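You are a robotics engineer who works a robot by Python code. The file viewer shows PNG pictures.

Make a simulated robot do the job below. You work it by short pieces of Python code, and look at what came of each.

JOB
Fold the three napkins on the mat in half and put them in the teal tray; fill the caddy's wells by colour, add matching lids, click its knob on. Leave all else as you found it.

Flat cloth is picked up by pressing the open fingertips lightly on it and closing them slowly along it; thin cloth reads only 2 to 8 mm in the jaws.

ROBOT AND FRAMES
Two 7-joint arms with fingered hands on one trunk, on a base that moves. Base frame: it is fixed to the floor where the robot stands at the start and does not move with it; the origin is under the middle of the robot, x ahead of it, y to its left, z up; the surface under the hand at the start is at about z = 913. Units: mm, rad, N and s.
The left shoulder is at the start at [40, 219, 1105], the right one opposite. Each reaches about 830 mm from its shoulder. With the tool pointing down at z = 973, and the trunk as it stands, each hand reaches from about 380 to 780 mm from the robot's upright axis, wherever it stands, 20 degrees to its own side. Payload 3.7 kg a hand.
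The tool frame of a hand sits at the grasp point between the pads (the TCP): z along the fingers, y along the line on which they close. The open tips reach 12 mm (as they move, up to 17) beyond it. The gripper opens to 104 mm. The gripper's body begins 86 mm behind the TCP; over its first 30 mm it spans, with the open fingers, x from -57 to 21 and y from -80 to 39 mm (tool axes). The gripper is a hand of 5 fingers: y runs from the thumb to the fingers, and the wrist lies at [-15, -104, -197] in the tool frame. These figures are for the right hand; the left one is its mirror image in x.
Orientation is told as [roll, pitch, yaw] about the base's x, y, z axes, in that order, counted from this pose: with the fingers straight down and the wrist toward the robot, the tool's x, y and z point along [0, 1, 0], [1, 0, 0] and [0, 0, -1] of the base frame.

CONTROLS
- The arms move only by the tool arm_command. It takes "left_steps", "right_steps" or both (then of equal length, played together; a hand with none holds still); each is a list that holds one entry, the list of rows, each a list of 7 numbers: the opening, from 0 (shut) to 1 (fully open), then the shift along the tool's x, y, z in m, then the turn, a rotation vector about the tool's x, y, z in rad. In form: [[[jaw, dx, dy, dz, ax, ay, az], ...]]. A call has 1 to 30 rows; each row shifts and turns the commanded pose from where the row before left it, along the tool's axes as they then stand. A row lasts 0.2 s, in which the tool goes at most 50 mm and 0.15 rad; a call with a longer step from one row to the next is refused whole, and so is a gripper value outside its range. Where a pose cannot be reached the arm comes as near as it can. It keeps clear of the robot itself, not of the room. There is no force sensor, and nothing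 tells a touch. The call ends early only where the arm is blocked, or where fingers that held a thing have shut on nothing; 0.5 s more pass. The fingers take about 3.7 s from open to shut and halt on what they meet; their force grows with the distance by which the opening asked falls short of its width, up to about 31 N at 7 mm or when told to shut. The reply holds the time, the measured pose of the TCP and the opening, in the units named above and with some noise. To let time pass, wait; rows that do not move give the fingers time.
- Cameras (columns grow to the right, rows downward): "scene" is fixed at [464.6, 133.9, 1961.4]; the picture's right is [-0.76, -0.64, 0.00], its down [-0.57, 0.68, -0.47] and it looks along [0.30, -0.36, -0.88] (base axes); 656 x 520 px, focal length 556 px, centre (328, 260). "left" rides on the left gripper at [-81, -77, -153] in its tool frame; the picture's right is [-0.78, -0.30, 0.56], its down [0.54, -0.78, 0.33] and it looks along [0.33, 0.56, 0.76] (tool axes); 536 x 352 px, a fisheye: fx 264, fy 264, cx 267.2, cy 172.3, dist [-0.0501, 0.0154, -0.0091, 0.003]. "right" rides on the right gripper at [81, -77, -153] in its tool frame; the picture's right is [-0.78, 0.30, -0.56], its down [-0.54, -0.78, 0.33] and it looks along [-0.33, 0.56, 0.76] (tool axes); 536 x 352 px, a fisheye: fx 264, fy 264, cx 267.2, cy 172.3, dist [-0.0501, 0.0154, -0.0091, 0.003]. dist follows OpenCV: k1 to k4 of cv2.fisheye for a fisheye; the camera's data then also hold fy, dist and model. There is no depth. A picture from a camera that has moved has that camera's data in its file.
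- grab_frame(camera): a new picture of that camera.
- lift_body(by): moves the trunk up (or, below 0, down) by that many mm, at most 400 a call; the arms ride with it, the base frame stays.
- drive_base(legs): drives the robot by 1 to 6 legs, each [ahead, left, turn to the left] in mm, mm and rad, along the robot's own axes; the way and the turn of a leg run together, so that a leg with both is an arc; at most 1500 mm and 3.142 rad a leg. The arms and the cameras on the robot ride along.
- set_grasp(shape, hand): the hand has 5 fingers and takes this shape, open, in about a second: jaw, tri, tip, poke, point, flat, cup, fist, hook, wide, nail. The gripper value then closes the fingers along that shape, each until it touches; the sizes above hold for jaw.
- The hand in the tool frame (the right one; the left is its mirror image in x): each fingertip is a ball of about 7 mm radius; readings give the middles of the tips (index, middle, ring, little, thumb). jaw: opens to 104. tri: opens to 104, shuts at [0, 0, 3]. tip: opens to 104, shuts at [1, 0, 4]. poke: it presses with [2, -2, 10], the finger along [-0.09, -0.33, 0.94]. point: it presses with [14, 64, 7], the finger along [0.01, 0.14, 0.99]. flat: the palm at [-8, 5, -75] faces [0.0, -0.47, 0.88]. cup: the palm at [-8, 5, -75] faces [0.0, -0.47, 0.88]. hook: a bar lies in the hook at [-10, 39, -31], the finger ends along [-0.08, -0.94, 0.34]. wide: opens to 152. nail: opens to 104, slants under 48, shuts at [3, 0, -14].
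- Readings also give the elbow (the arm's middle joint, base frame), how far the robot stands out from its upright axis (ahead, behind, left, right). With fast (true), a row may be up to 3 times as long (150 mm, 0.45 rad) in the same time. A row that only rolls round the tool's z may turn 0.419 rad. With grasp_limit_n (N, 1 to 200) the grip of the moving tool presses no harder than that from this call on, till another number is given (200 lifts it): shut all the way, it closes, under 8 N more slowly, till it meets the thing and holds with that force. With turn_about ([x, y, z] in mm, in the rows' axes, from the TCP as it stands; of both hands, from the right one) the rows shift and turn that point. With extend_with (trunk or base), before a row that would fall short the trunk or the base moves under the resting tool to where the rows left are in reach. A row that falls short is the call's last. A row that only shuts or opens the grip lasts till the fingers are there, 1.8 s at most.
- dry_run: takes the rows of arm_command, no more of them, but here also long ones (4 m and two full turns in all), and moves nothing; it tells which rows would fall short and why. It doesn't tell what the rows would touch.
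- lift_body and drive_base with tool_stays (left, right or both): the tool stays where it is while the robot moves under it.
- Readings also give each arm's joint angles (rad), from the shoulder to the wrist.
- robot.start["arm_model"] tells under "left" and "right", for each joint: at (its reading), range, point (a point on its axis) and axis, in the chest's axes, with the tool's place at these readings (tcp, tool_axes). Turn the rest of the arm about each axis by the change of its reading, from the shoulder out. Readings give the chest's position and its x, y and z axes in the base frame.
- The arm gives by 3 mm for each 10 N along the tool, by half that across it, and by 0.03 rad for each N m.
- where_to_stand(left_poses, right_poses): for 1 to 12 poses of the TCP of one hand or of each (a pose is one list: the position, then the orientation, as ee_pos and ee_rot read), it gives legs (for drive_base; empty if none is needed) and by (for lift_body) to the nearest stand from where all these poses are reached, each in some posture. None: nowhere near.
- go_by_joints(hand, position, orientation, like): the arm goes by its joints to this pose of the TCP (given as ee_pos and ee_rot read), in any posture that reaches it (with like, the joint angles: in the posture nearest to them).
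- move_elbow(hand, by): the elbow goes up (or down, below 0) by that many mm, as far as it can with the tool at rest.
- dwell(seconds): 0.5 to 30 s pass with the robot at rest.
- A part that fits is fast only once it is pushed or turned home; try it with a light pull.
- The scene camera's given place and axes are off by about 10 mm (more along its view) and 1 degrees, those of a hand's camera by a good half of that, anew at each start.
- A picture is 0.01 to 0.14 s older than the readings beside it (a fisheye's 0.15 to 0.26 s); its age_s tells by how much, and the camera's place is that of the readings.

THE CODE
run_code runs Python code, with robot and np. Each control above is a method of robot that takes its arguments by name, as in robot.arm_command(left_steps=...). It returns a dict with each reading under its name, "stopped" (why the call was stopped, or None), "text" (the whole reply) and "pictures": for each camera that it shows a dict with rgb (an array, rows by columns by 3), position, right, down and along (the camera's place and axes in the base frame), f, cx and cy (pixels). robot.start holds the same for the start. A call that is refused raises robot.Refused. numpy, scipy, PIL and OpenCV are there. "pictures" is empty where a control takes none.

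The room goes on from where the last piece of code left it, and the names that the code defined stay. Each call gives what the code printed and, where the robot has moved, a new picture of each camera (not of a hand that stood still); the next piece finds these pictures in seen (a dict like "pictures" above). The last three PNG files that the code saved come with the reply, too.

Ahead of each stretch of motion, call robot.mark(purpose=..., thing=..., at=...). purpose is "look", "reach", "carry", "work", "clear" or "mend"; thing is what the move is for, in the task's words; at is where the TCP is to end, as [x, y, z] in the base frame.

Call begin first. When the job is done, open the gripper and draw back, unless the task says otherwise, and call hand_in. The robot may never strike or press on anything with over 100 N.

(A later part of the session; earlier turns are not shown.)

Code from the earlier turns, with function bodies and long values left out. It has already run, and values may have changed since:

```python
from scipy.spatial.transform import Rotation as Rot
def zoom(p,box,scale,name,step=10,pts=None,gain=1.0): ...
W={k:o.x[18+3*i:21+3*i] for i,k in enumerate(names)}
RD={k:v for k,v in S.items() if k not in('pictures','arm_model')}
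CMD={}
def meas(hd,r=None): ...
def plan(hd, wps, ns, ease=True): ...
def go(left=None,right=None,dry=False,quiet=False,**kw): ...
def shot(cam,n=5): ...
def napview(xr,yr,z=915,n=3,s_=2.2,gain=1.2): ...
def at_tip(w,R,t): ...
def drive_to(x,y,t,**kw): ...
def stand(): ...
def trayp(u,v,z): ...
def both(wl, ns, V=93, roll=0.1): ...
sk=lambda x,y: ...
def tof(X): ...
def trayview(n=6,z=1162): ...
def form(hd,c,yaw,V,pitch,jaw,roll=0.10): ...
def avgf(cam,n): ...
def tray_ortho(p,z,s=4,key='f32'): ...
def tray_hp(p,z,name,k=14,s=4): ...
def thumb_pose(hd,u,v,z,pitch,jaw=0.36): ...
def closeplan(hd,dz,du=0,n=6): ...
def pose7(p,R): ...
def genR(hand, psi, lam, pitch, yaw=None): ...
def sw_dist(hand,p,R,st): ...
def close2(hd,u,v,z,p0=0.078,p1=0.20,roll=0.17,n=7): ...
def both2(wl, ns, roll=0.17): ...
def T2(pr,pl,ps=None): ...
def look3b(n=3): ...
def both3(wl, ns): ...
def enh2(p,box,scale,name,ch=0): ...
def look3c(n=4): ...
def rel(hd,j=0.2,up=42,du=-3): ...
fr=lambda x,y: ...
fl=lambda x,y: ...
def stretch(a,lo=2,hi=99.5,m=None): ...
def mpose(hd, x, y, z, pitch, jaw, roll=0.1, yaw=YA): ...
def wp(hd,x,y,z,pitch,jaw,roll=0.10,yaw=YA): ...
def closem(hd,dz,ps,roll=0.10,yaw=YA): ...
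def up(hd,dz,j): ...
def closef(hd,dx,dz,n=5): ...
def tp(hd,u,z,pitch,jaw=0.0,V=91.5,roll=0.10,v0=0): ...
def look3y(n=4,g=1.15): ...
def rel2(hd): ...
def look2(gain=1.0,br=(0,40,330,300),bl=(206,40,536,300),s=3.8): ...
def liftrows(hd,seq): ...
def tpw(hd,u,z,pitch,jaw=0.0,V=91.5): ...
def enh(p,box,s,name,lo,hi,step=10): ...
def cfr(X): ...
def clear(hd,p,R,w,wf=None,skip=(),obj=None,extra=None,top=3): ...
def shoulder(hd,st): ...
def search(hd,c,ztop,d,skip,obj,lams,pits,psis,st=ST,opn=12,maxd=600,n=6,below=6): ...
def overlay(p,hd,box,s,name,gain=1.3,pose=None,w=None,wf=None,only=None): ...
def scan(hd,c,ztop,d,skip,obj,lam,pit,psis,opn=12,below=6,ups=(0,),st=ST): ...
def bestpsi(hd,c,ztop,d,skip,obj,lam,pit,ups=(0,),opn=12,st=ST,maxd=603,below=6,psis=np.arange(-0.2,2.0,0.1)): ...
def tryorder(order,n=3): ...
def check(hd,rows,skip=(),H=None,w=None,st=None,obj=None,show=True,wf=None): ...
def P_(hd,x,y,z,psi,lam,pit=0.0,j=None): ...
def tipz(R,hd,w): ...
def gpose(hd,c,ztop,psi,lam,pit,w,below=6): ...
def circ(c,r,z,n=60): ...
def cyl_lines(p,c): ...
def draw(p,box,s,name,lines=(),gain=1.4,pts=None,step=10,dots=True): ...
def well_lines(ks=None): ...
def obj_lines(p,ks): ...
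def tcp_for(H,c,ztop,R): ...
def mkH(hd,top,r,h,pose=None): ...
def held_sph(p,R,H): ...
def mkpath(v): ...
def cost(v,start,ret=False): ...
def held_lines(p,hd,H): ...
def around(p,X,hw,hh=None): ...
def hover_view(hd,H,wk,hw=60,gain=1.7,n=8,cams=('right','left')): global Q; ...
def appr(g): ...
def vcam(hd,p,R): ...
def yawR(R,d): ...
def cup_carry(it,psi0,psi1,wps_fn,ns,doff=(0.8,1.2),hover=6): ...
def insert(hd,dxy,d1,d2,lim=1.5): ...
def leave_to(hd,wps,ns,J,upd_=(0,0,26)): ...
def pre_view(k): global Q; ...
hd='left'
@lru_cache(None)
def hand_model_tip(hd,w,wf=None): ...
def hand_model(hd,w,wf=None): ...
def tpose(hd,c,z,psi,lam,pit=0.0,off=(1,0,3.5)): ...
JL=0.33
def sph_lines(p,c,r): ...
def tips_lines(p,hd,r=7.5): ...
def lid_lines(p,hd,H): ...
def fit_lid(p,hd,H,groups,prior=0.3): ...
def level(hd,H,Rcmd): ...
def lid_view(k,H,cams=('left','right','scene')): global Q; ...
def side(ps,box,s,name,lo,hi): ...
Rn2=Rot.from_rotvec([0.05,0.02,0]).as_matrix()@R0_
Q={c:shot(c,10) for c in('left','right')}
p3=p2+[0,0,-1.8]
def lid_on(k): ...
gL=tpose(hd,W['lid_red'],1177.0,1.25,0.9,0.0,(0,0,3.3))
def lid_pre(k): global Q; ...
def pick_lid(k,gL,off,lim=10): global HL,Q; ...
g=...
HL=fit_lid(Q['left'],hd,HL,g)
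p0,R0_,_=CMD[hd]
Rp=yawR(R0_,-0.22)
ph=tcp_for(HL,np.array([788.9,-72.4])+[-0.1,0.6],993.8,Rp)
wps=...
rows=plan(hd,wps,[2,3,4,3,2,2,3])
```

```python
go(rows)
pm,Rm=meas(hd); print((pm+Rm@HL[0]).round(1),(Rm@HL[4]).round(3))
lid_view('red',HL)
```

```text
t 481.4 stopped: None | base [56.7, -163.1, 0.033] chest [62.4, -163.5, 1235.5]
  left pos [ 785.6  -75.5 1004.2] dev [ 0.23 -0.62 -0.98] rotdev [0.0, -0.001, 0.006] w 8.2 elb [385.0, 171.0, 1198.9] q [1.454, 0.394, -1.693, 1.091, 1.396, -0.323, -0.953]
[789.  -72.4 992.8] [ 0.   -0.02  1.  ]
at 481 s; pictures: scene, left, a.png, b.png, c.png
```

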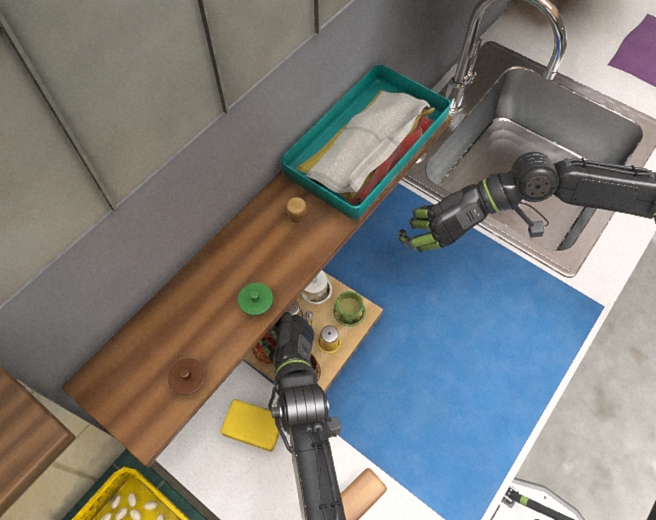

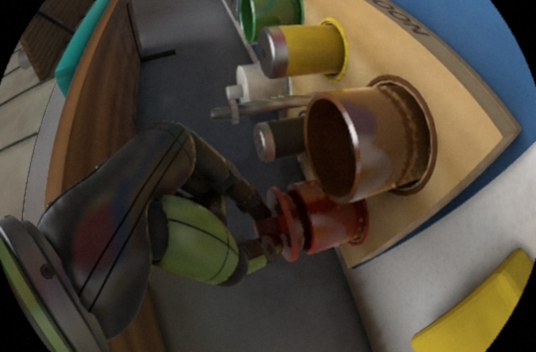

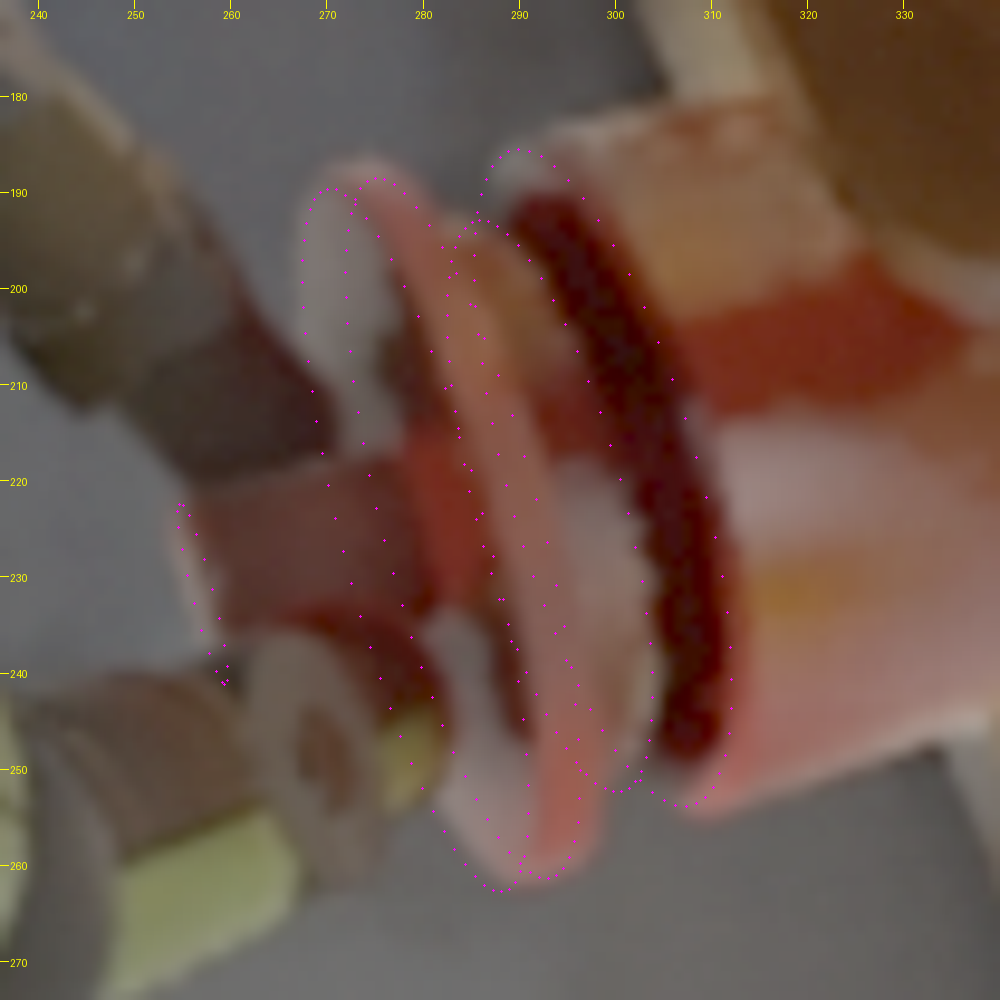

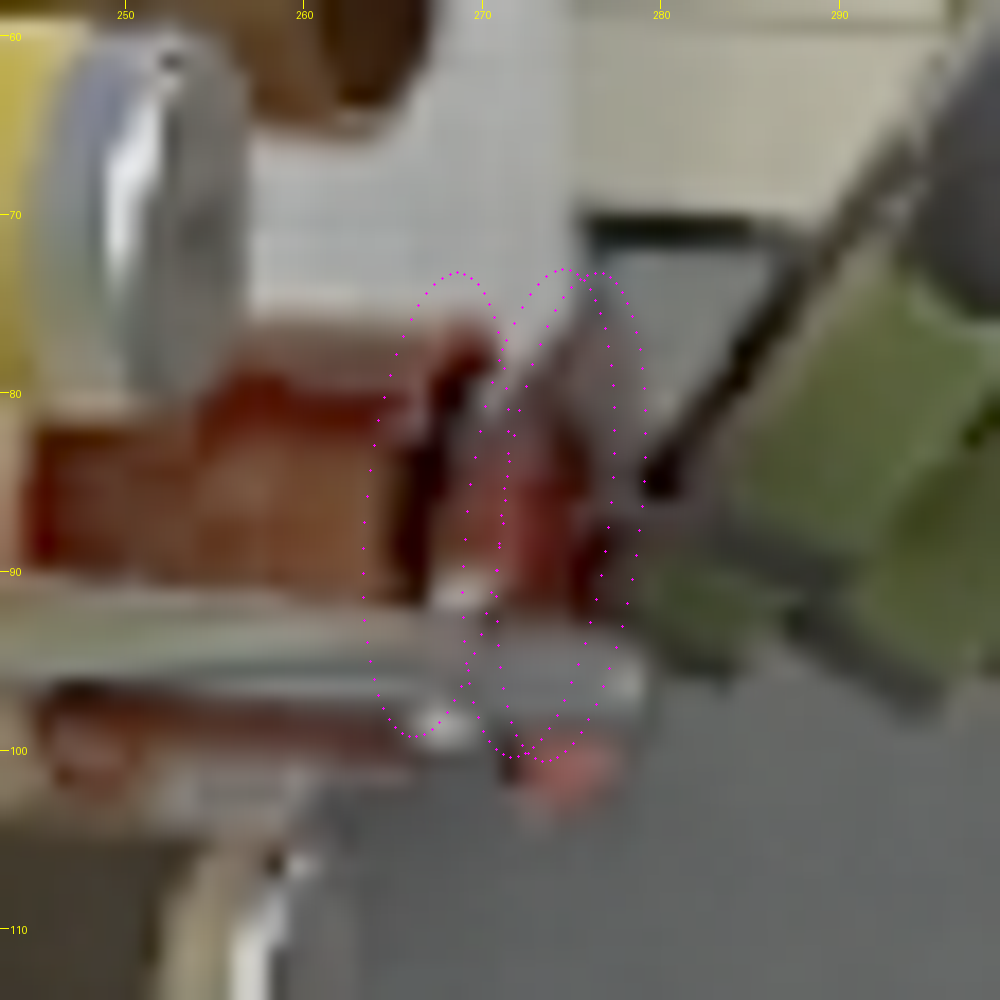

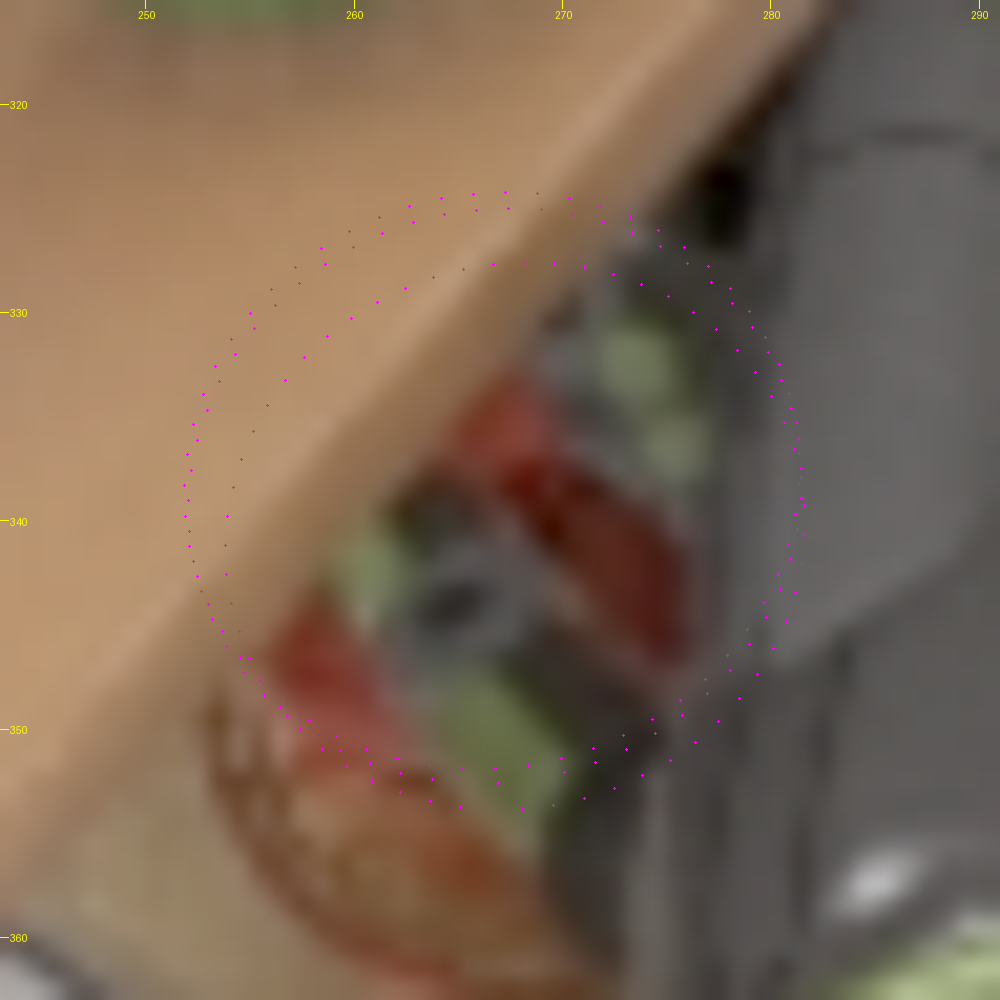

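```python
def seat(dxy,d):
    p0,R0_,_=CMD[hd]; p1=p0+[dxy[0],dxy[1],0]
    go(plan(hd,[(p1+[0,0,-3],R0_,0),(p1+[0,0,-d],R0_,0)],[2,5]))
seat((-0.7,0.5),14.5)
pm,Rm=meas(hd); print((pm+Rm@HL[0]).round(1))
lid_view('red',HL,cams=('left','right'))
```

```text
t 483.1 stopped: None | base [56.7, -163.1, 0.033] chest [61.8, -163.8, 1235.5]
  left pos [785.2 -74.5 992. ] dev [ 0.53 -0.12  1.32] rotdev [-0.001, -0.004, 0.007] w 7.7 elb [384.9, 169.9, 1191.0] q [1.429, 0.389, -1.691, 1.077, 1.388, -0.302, -0.962]
[788.7 -71.4 980.6]
at 483 s; pictures: scene, left, a.png, b.png
```

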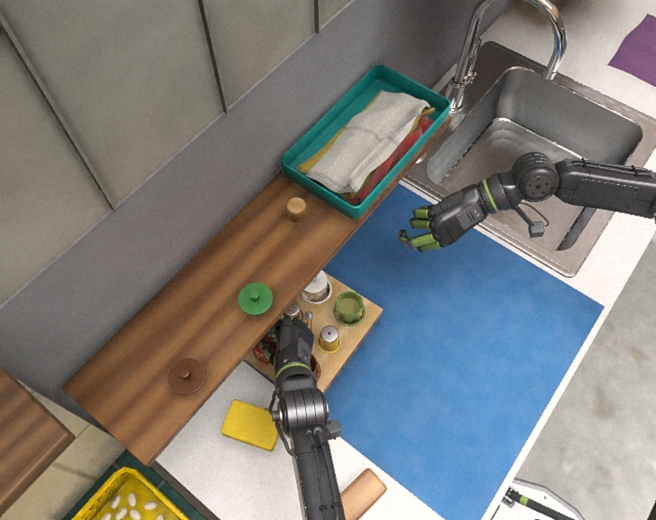

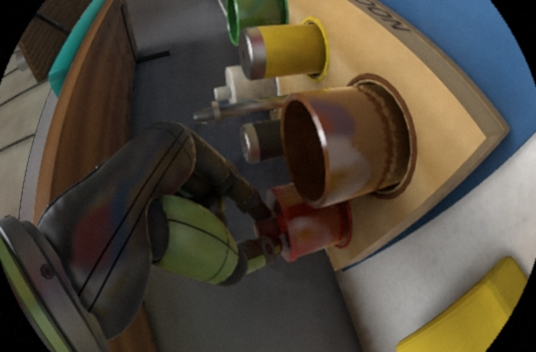

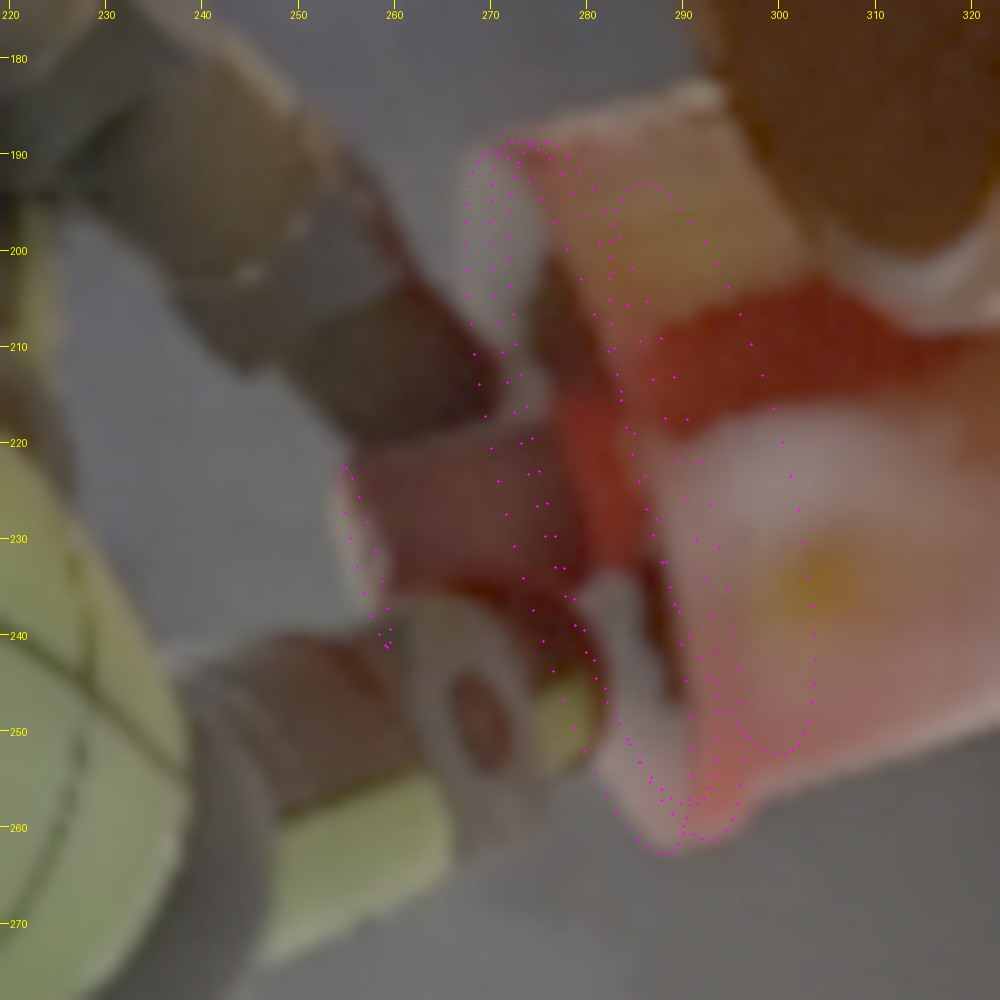

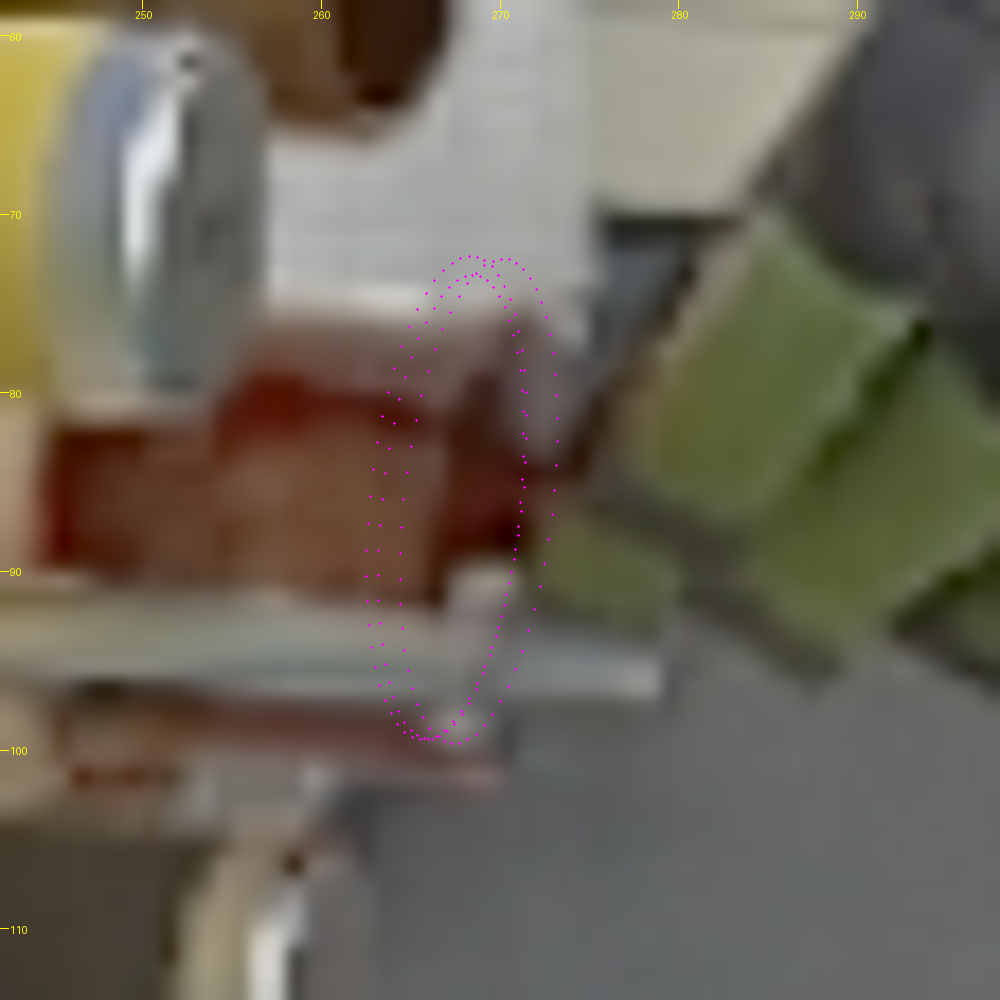

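```python
lid_on('red')
p3,R3,_=CMD[hd]
gL=tpose(hd,W['lid_brn'],1177.0,1.3,0.9,0.0,(0,0,3.3))
preL=gL[0]+appr(gL)*22+[0,0,14]
wps=[(p3+[-1,0,14],R3,0.3),(p3+[-38,2,33],R3,JL),(np.array([700,-45,1062.]),R3,JL),(np.array([688,5,1140.]),gL[1],JL),(np.array([712,52,1196.]),gL[1],JL),(preL,gL[1],JL)]
rows=leave_to(hd,wps,[2,2,3,3,3,4],0.22)
assert min(x[2] for x in check(hd,rows,show=False,skip=('lid_red',)))[0]>10
robot.mark(purpose='clear',thing='red lid',at=[700,-45,1062])
go(rows[:8],quiet=True)
Qw={c:shot(c,8) for c in('left','right')}
robot.mark(purpose='reach',thing='brown lid',at=gL[0].tolist())
go(rows[8:])
lid_pre('brn')
```

```text
left min clear (-0.1, 'lid_red', 'index') max reach 545
[(-0.1, 'lid_red', 'index'), (6.9, 'lid_red', 'index'), (12.5, 'lid_red', 'index'), (25.6, 'lid_red', 'index'), (41.0, 'post', 'index'), (44.7, 'shelf', 'little'), (48.0, 'shelf', 'little'), (49.4, 'shelf', 'little'), (49.1, 'shelf', 'index'), (40.7, 'shelf', 'index'), (35.8, 'shelf', 'index'), (33.2, 'shelf', 'index'), (33.5, 'shelf', 'index'), (28.5, 'shelf', 'index'), (24.4, 'lid_brn', 'thumb'), (17.1, 'lid_brn', 'index'), (15.2, 'lid_brn', 'index')]
left min clear (1.4, 'cup_red', 'index') max reach 547
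Traceback (most recent call last):
  File "code247", line 7, in <module>
    assert min(x[2] for x in check(hd,rows,show=False,skip=('lid_red',)))[0]>10
           ^^^^^^^^^^^^^^^^^^^^^^^^^^^^^^^^^^^^^^^^^^^^^^^^^^^^^^^^^^^^^^^^^^^^
AssertionError
at 483 s; pictures: none, as the robot has not moved
```

```python
robot.mark(purpose='clear',thing='red lid',at=[700,-45,1062])
go(rows[:8],quiet=True)
Qw={c:shot(c,8) for c in('left','right')}
robot.mark(purpose='reach',thing='brown lid',at=gL[0].tolist())
go(rows[8:])
lid_pre('brn')
```

```text
t 488.8 stopped: None | base [56.7, -163.1, 0.033] chest [62.1, -162.8, 1233.5]
  left pos [ 756.5   72.5 1192.6] dev [-0.89 -0.4  -0.45] rotdev [-0.004, -0.005, 0.0] w 35.0 elb [328.0, 266.0, 1274.0] q [1.728, 0.745, -1.517, 1.335, 1.491, -0.702, -0.949]
at 489 s; pictures: scene, left, a.png, b.png, c.png
```

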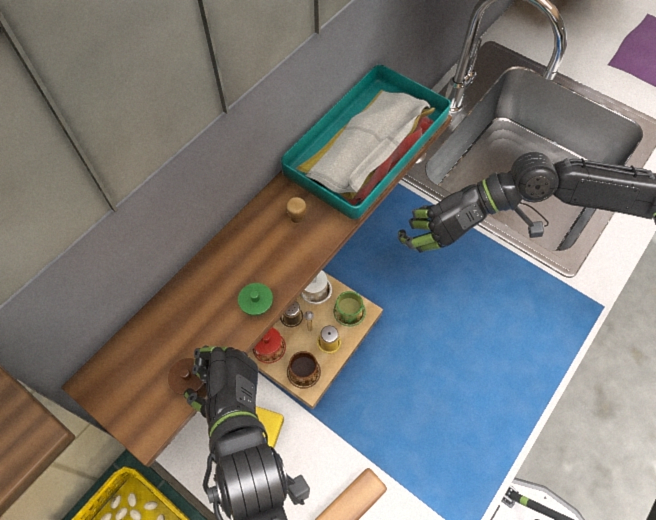

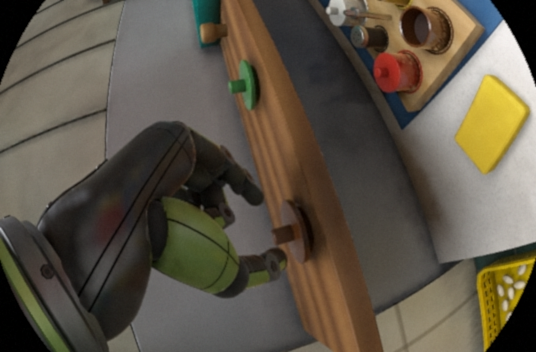

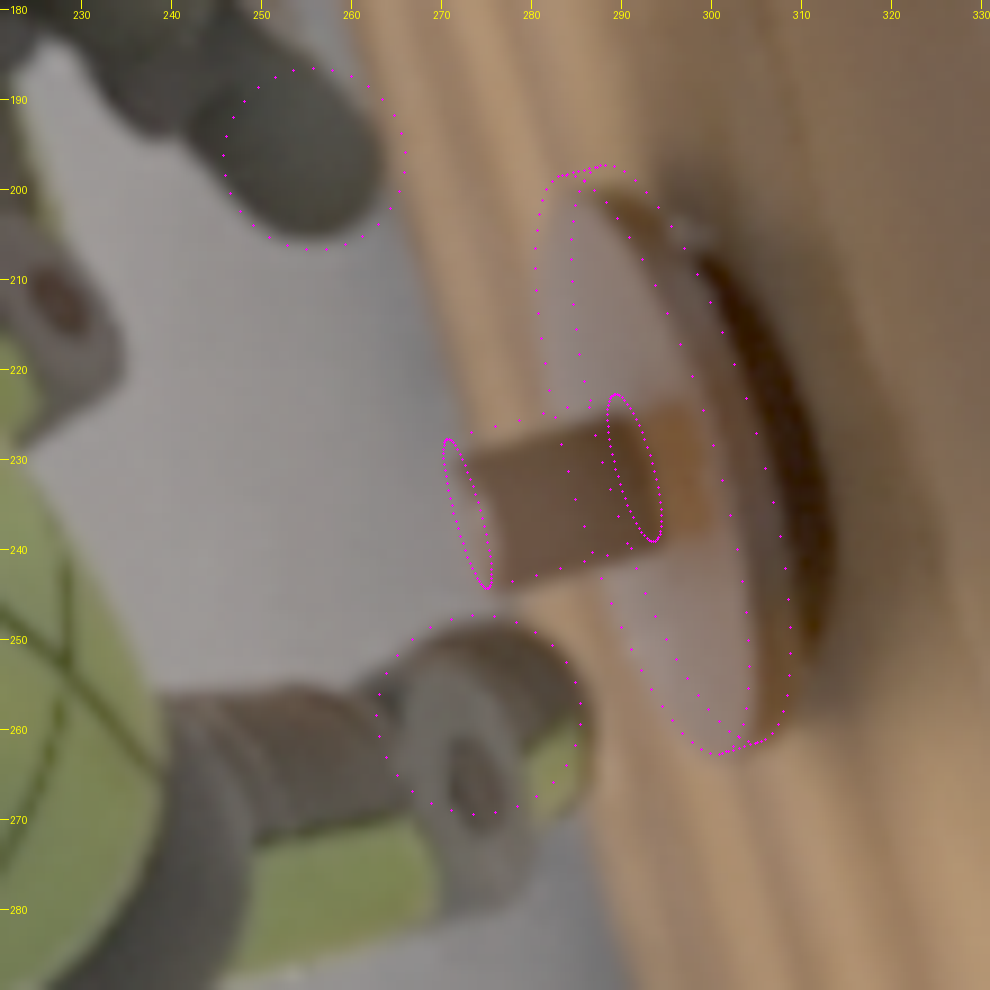

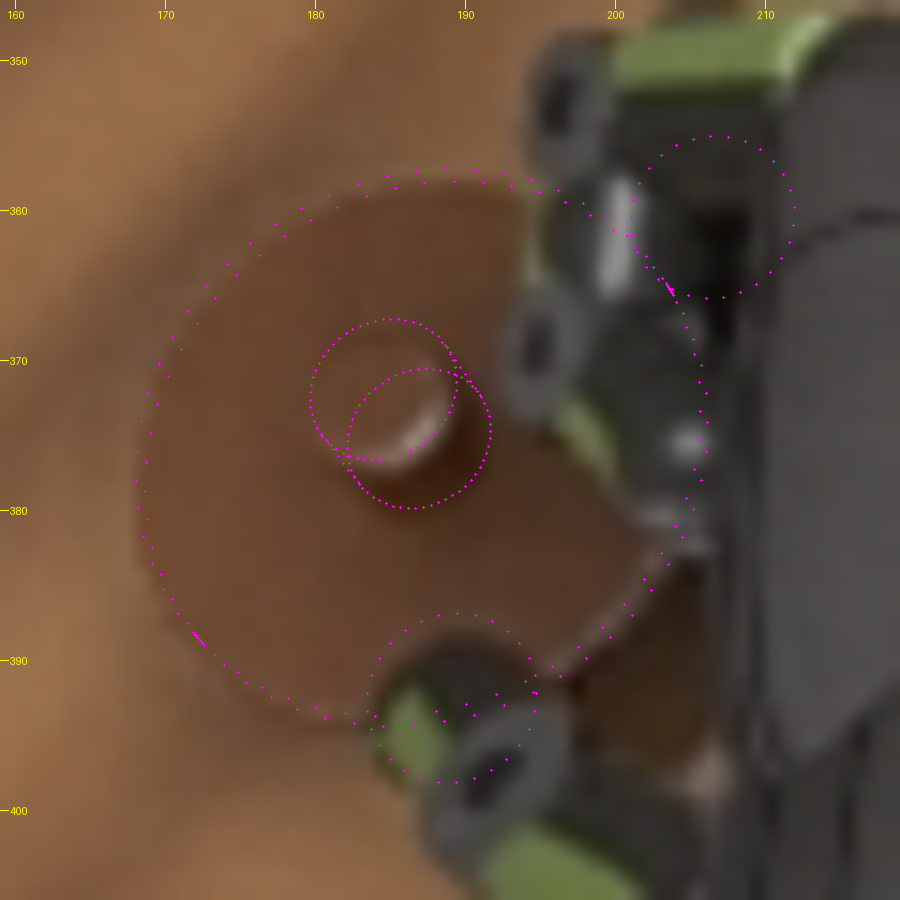

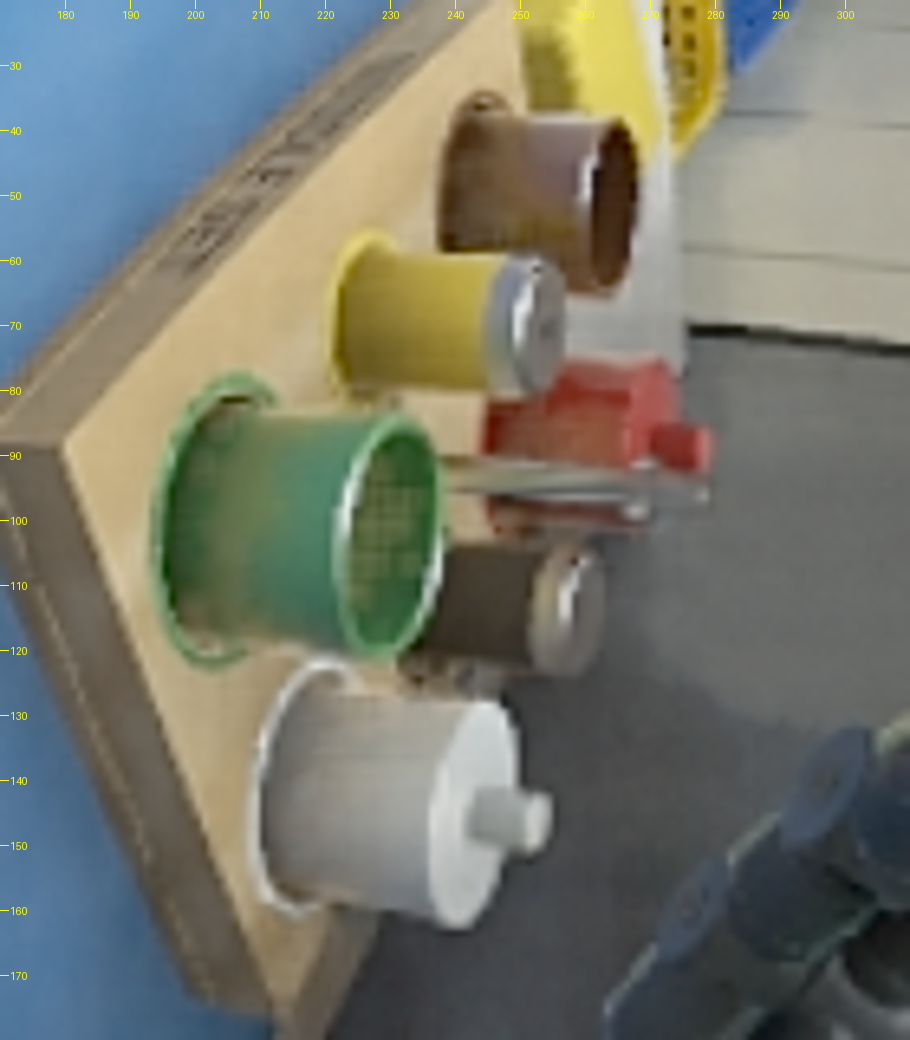

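```python
W['lid_brn']=W['lid_brn']+[0,1.0,0]
gL=tpose(hd,W['lid_brn'],1177.0,1.3,0.9,0.0,(0,0,3.3))
pick_lid('brn',gL,[0.7,0.4,0.4])
```

```text
t 492.6 stopped: None | base [56.7, -163.1, 0.033] chest [61.8, -162.8, 1233.5]
  left pos [ 778.2   80.9 1179.3] dev [-0.83 -0.15 -0.15] rotdev [-0.005, -0.008, 0.002] w 6.9 elb [339.0, 253.8, 1264.0] q [1.682, 0.696, -1.492, 1.213, 1.545, -0.679, -1.065]
[[-1.8, 11.1, 4.7], [8.0, -3.1, -57.6], [25.4, -6.2, -64.8], [36.1, -7.3, -70.3], [0.2, -11.5, 2.6]]
[-7.33 -0.02  9.45]
t 493.7 stopped: None | base [56.7, -163.1, 0.033] chest [62.1, -162.8, 1233.5]
  left pos [ 771.9   78.4 1194.4] dev [-1.13 -0.65 -1.05] rotdev [-0.004, -0.005, 0.002] w 6.9 elb [336.0, 255.8, 1271.2] q [1.709, 0.705, -1.485, 1.239, 1.536, -0.712, -1.038]
[[-1.8, 11.1, 4.7], [7.9, -3.0, -59.7], [25.1, -4.7, -65.5], [36.9, -5.8, -70.7], [0.2, -11.5, 2.6]]
at 494 s; pictures: scene, left, a.png, b.png
```

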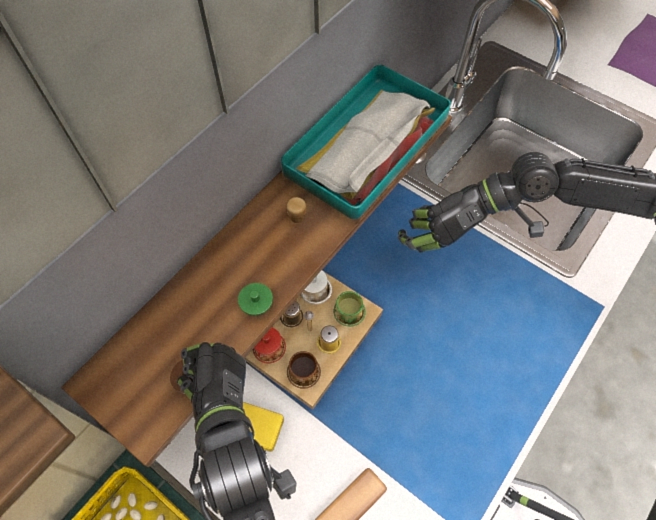

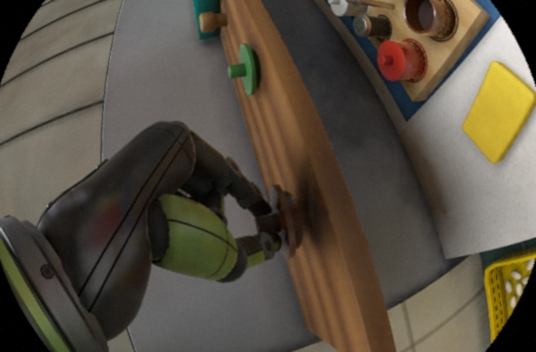

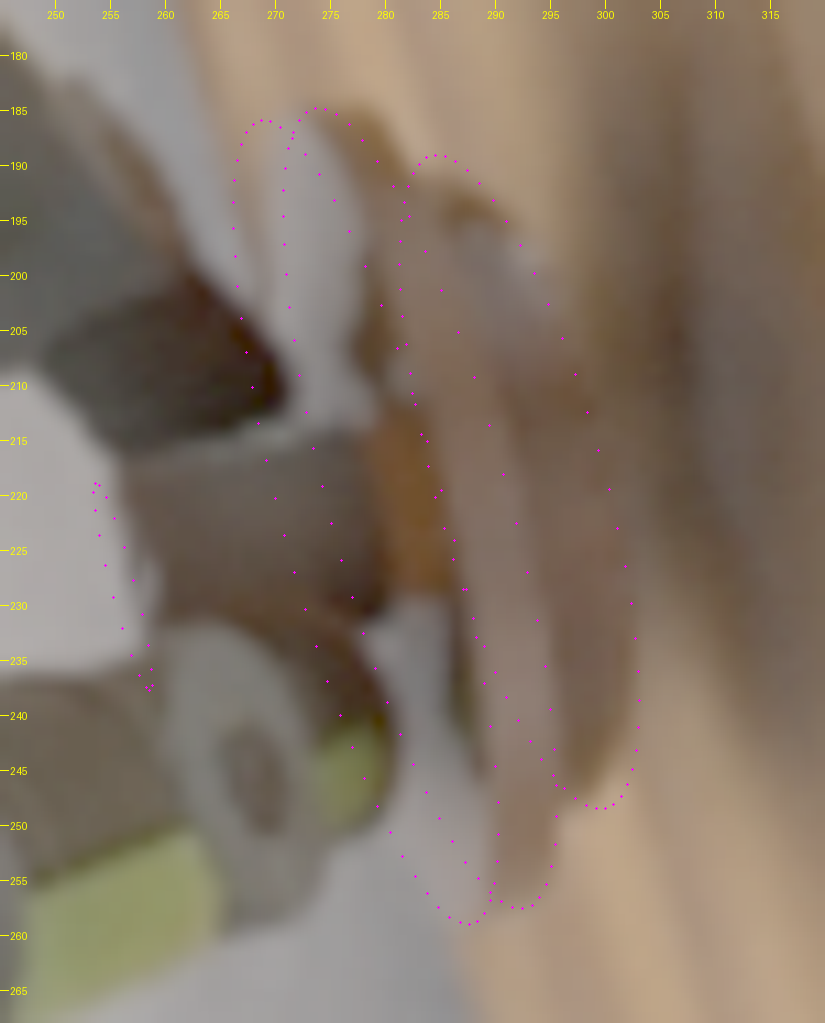

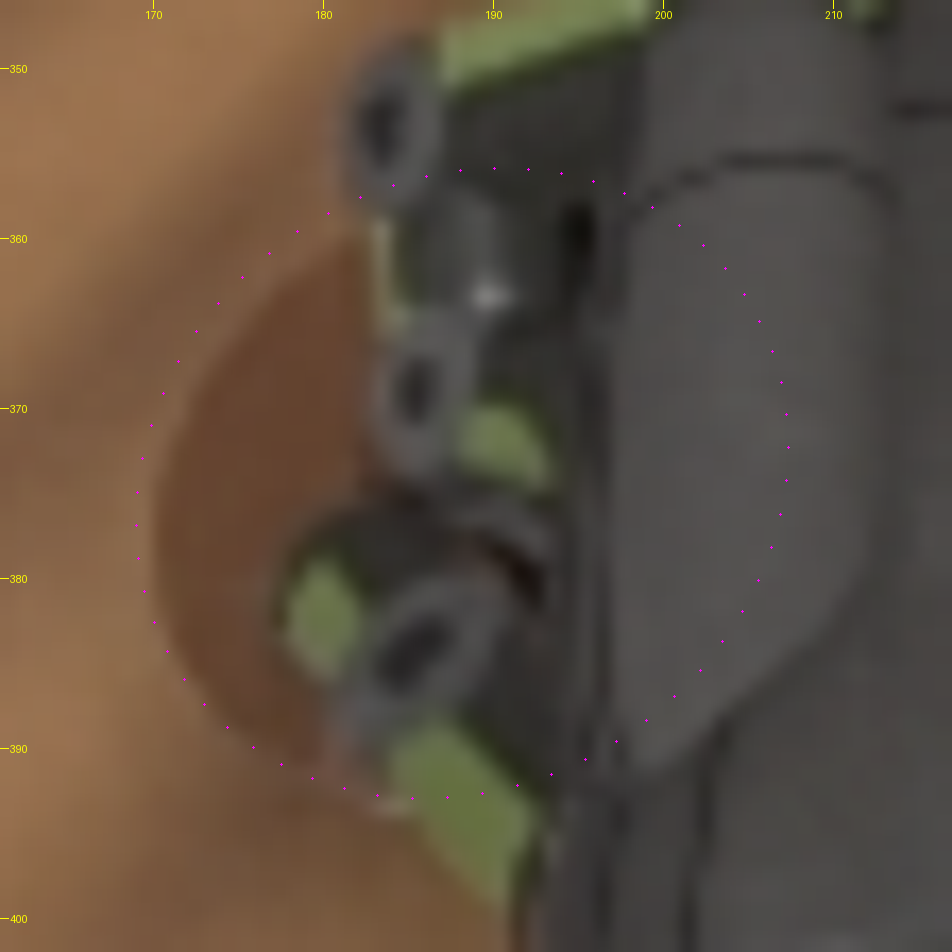

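```python
g=[((0,26.7),[(272,185.2),(287,258.5),(269.3,193),(269.5,202),(278,194),(281.5,206),(286,224),(288.7,240),(289.8,252)]),((-3.6,26.7),[(277,184),(282,190),(295.7,248),(295,255)])]
HL=fit_lid(Q['left'],hd,HL,g)
p0,R0_,_=CMD[hd]; Rp=yawR(Rot.from_rotvec([-0.02,-0.005,0]).as_matrix()@R0_,-0.2)
ph=tcp_for(HL,W['w_brn'][:2]+[0.3,0.9],994.5,Rp)
wps=[(np.array([735,62,1200.]),R0_,0),(np.array([694,28,1182.]),R0_,0),(np.array([686,-30,1110.]),Rp,0),(ph+[-4,7,30],Rp,0),(ph,Rp,0)]
rows=plan(hd,wps,[2,3,4,4,4])
o=check(hd,rows,skip=('lid_brn',),H=HL,w=14,show=False); print([x[2] for x in o])
if min(x[2] for x in o[:-3])[0]>10:
    go(rows)
    pm,Rm=meas(hd); print((pm+Rm@HL[0]).round(1),(Rm@HL[4]).round(3),W['w_brn'])
    lid_view('brn',HL)
```

```text
shift [-0.4 -0.2 -1.1] axis [ 0.04 -0.04  1.  ] res [ 0.1  0.   0.  -0.3 -0.4  0.3  0.4  0.4  0.1 -0.1 -0.3 -0.4 -0.4 -0.1]
left min clear (6.2, 'cup_brn', 'held') max reach 509
[(16.7, 'shelf', 'held'), (19.0, 'shelf', 'held'), (17.4, 'shelf', 'held'), (14.7, 'shelf', 'held'), (17.0, 'shelf', 'held'), (21.5, 'shelf', 'held'), (25.1, 'shelf', 'held'), (30.9, 'shelf', 'held'), (44.3, 'shelf', 'held'), (58.0, 'shelf', 'little'), (54.7, 'shelf', 'little'), (50.3, 'cup_brn', 'held'), (36.3, 'cup_brn', 'held'), (25.6, 'cup_brn', 'held'), (15.9, 'cup_brn', 'held'), (8.9, 'cup_brn', 'held'), (6.2, 'cup_brn', 'held')]
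t 498.1 stopped: None | base [56.7, -163.1, 0.033] chest [62.0, -163.3, 1233.4]
  left pos [ 705.5  -78.1 1006.4] dev [-0.32 -0.1  -0.79] rotdev [0.0, -0.005, 0.0] w 7.5 elb [353.1, 230.0, 1182.0] q [1.381, 0.606, -1.592, 1.541, 0.866, -0.438, -0.482]
[708.  -78.1 993.7] [ 0.03 -0.03  1.  ] [707.97 -78.95 941.28]
at 498 s; pictures: scene, left, a.png, b.png, c.png
```

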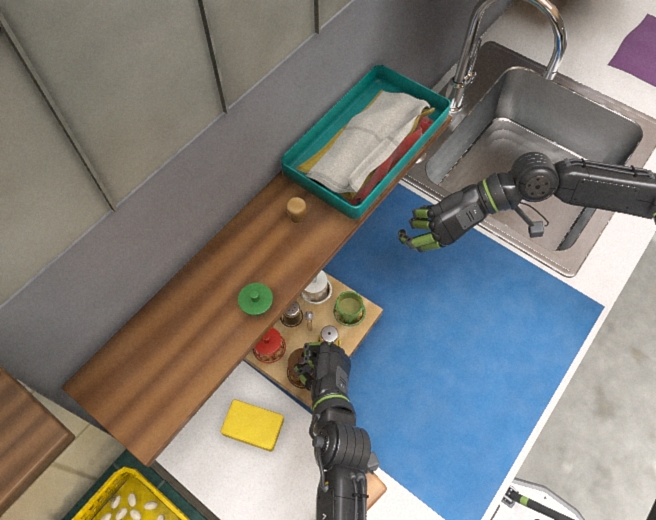

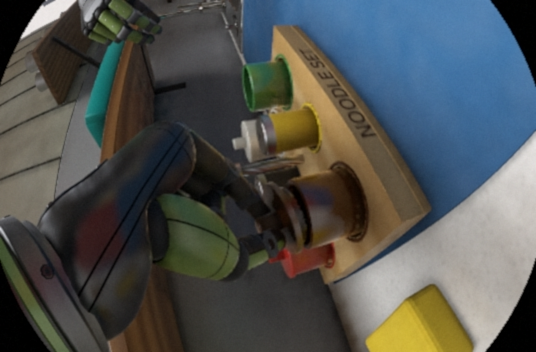

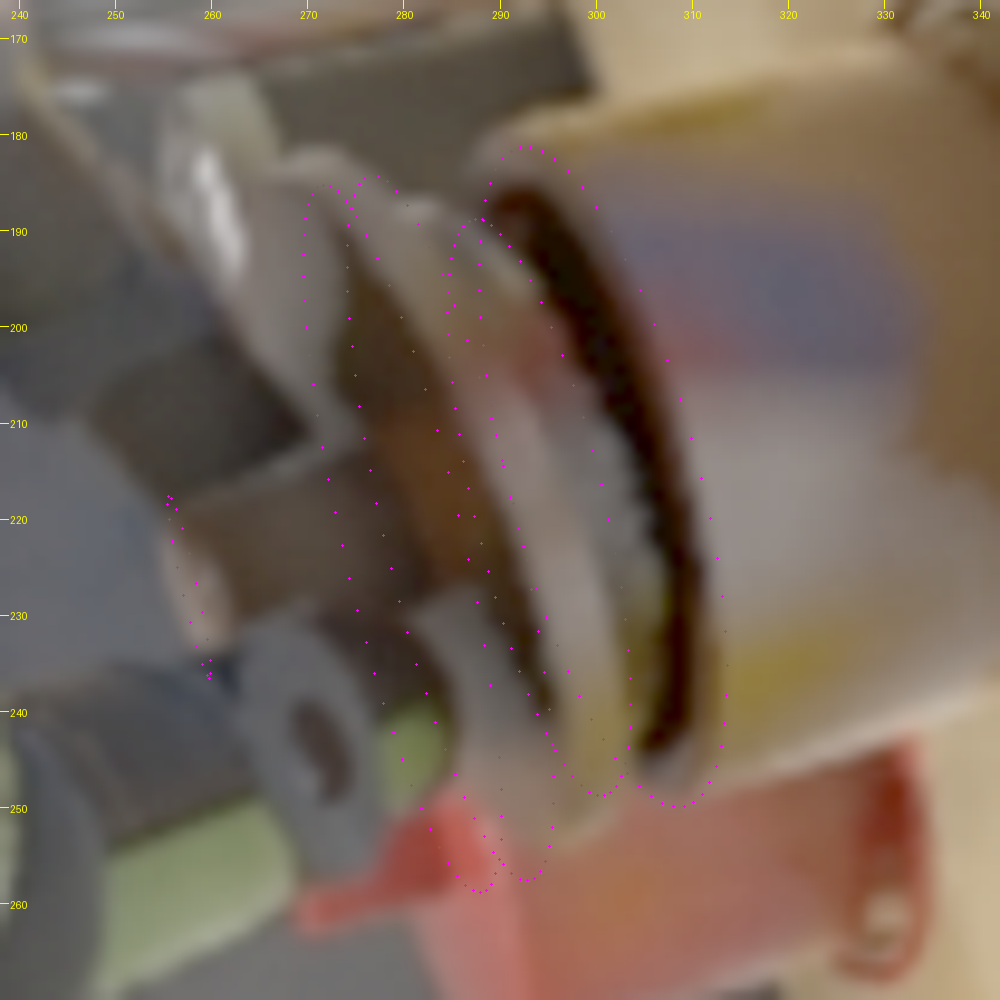

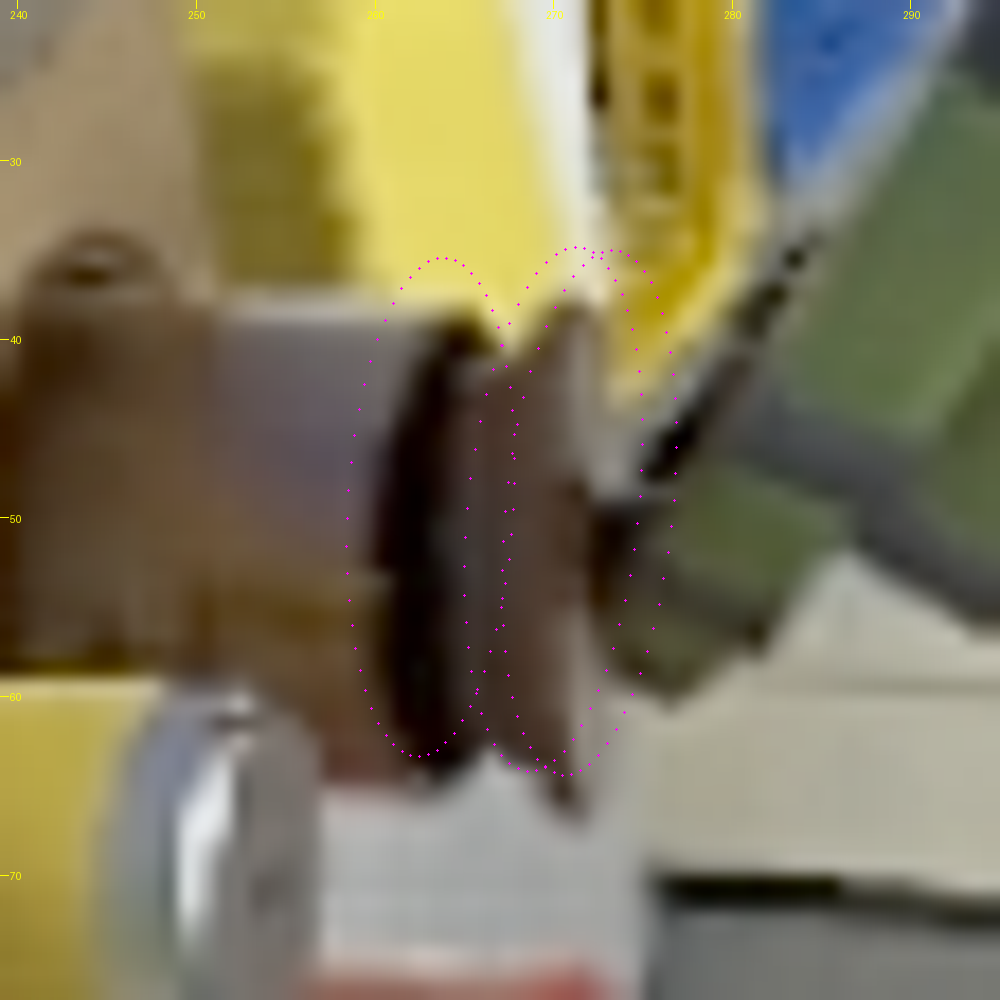

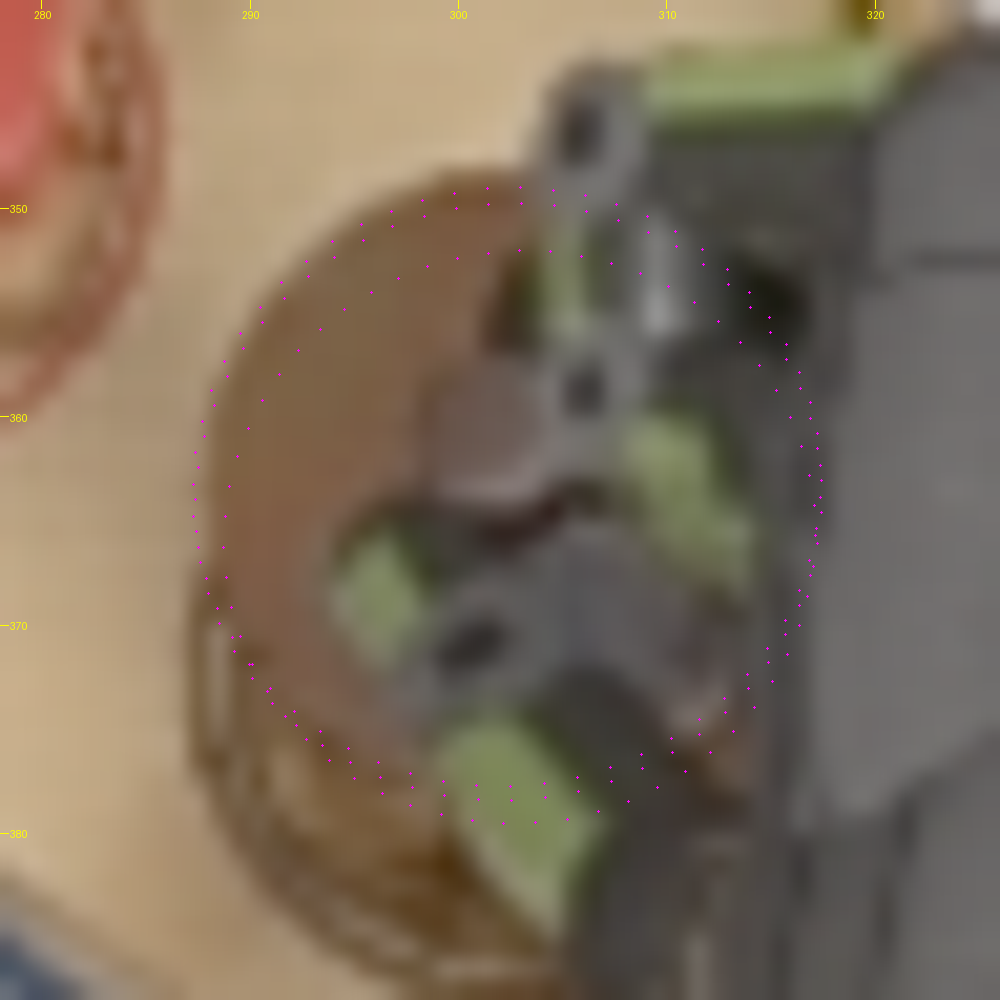

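```python
g=[((0,26.7),[(267,183.5),(296,254.5),(262.5,193),(263.5,199),(287,250),(291,253.5),(274.5,190),(280.5,198),(285,207),(292.3,226),(295.7,240),(296.7,248)]),((-3.6,26.7),[(272,181.5),(277.5,185.5),(303.3,243),(302.5,250)])]
HL=fit_lid(Q['left'],hd,HL,g)
draw(Q['left'],(245,170,320,263),11,'a.png',lid_lines(Q['left'],hd,HL),gain=2.4,step=5)
```

```text
shift [-1.4 -1.4 -0.2] axis [-0.01  0.16  0.99] res [-0.6 -0.9 -0.6 -0.3 -0.  -0.1  0.  -0.3  0.1  0.7  0.9  0.6 -0.8 -0.2 -1.1 -1.1 -0.8]
at 498 s; pictures: a.png
```

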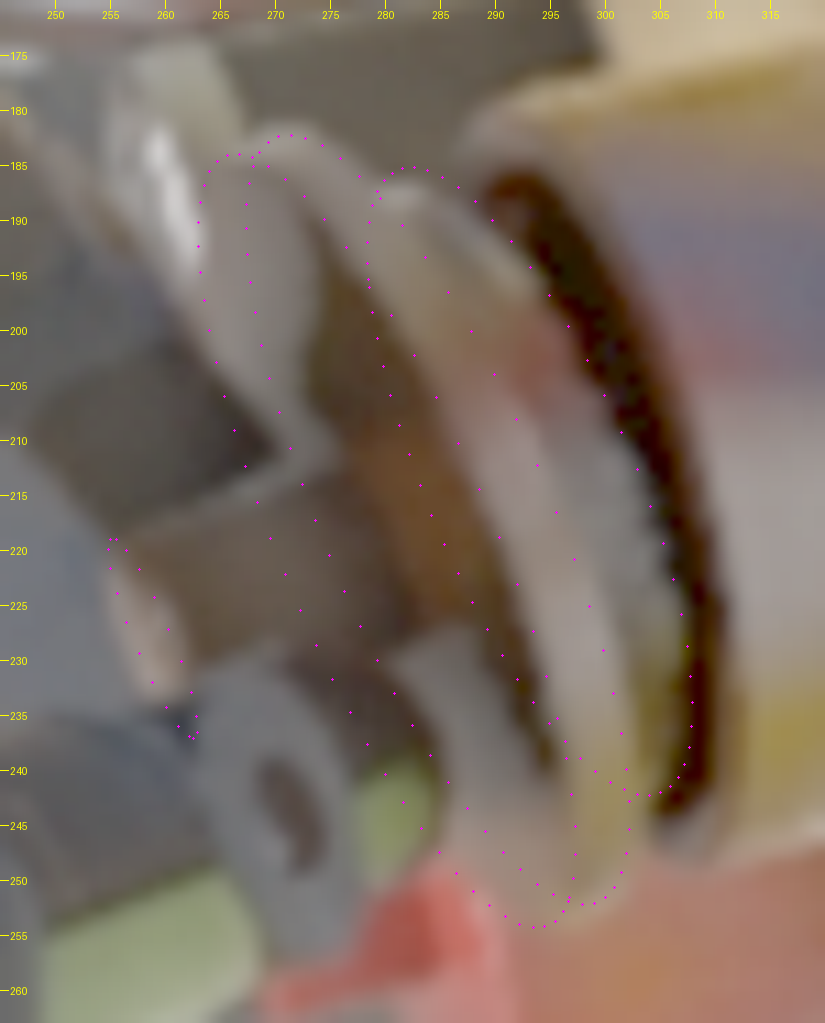

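```python
p0,R0_,_=CMD[hd]; top=p0+R0_@HL[0]
Rn=Rot.from_rotvec([0.135,0.008,0]).as_matrix()@R0_
p1=top+[-0.3,0.1,0]-Rn@HL[0]
rows=plan(hd,[(p1+[0,0,-2.5],Rn,0),(p1+[0,0,-14.8],Rn,0)],[3,5])
o=check(hd,rows,skip=('lid_brn','cup_brn'),w=14,show=False)
if min(x[2] for x in o)[0]>8:
    go(rows); pm,Rm=meas(hd); print((pm+Rm@HL[0]).round(1))
    lid_view('brn',HL,cams=('left','right'))
```

```text
left min clear (25.2, 'sh_yel', 'index') max reach 472
t 500.0 stopped: None | base [56.7, -163.1, 0.033] chest [61.7, -163.2, 1233.4]
  left pos [705.3 -80.1 993.4] dev [-0.33 -0.46  0.92] rotdev [-0.004, -0.008, 0.006] w 7.4 elb [362.1, 216.0, 1185.0] q [1.401, 0.552, -1.628, 1.522, 0.826, -0.543, -0.49]
[706.3 -79.8 980.4]
at 500 s; pictures: scene, left, a.png, b.png
```

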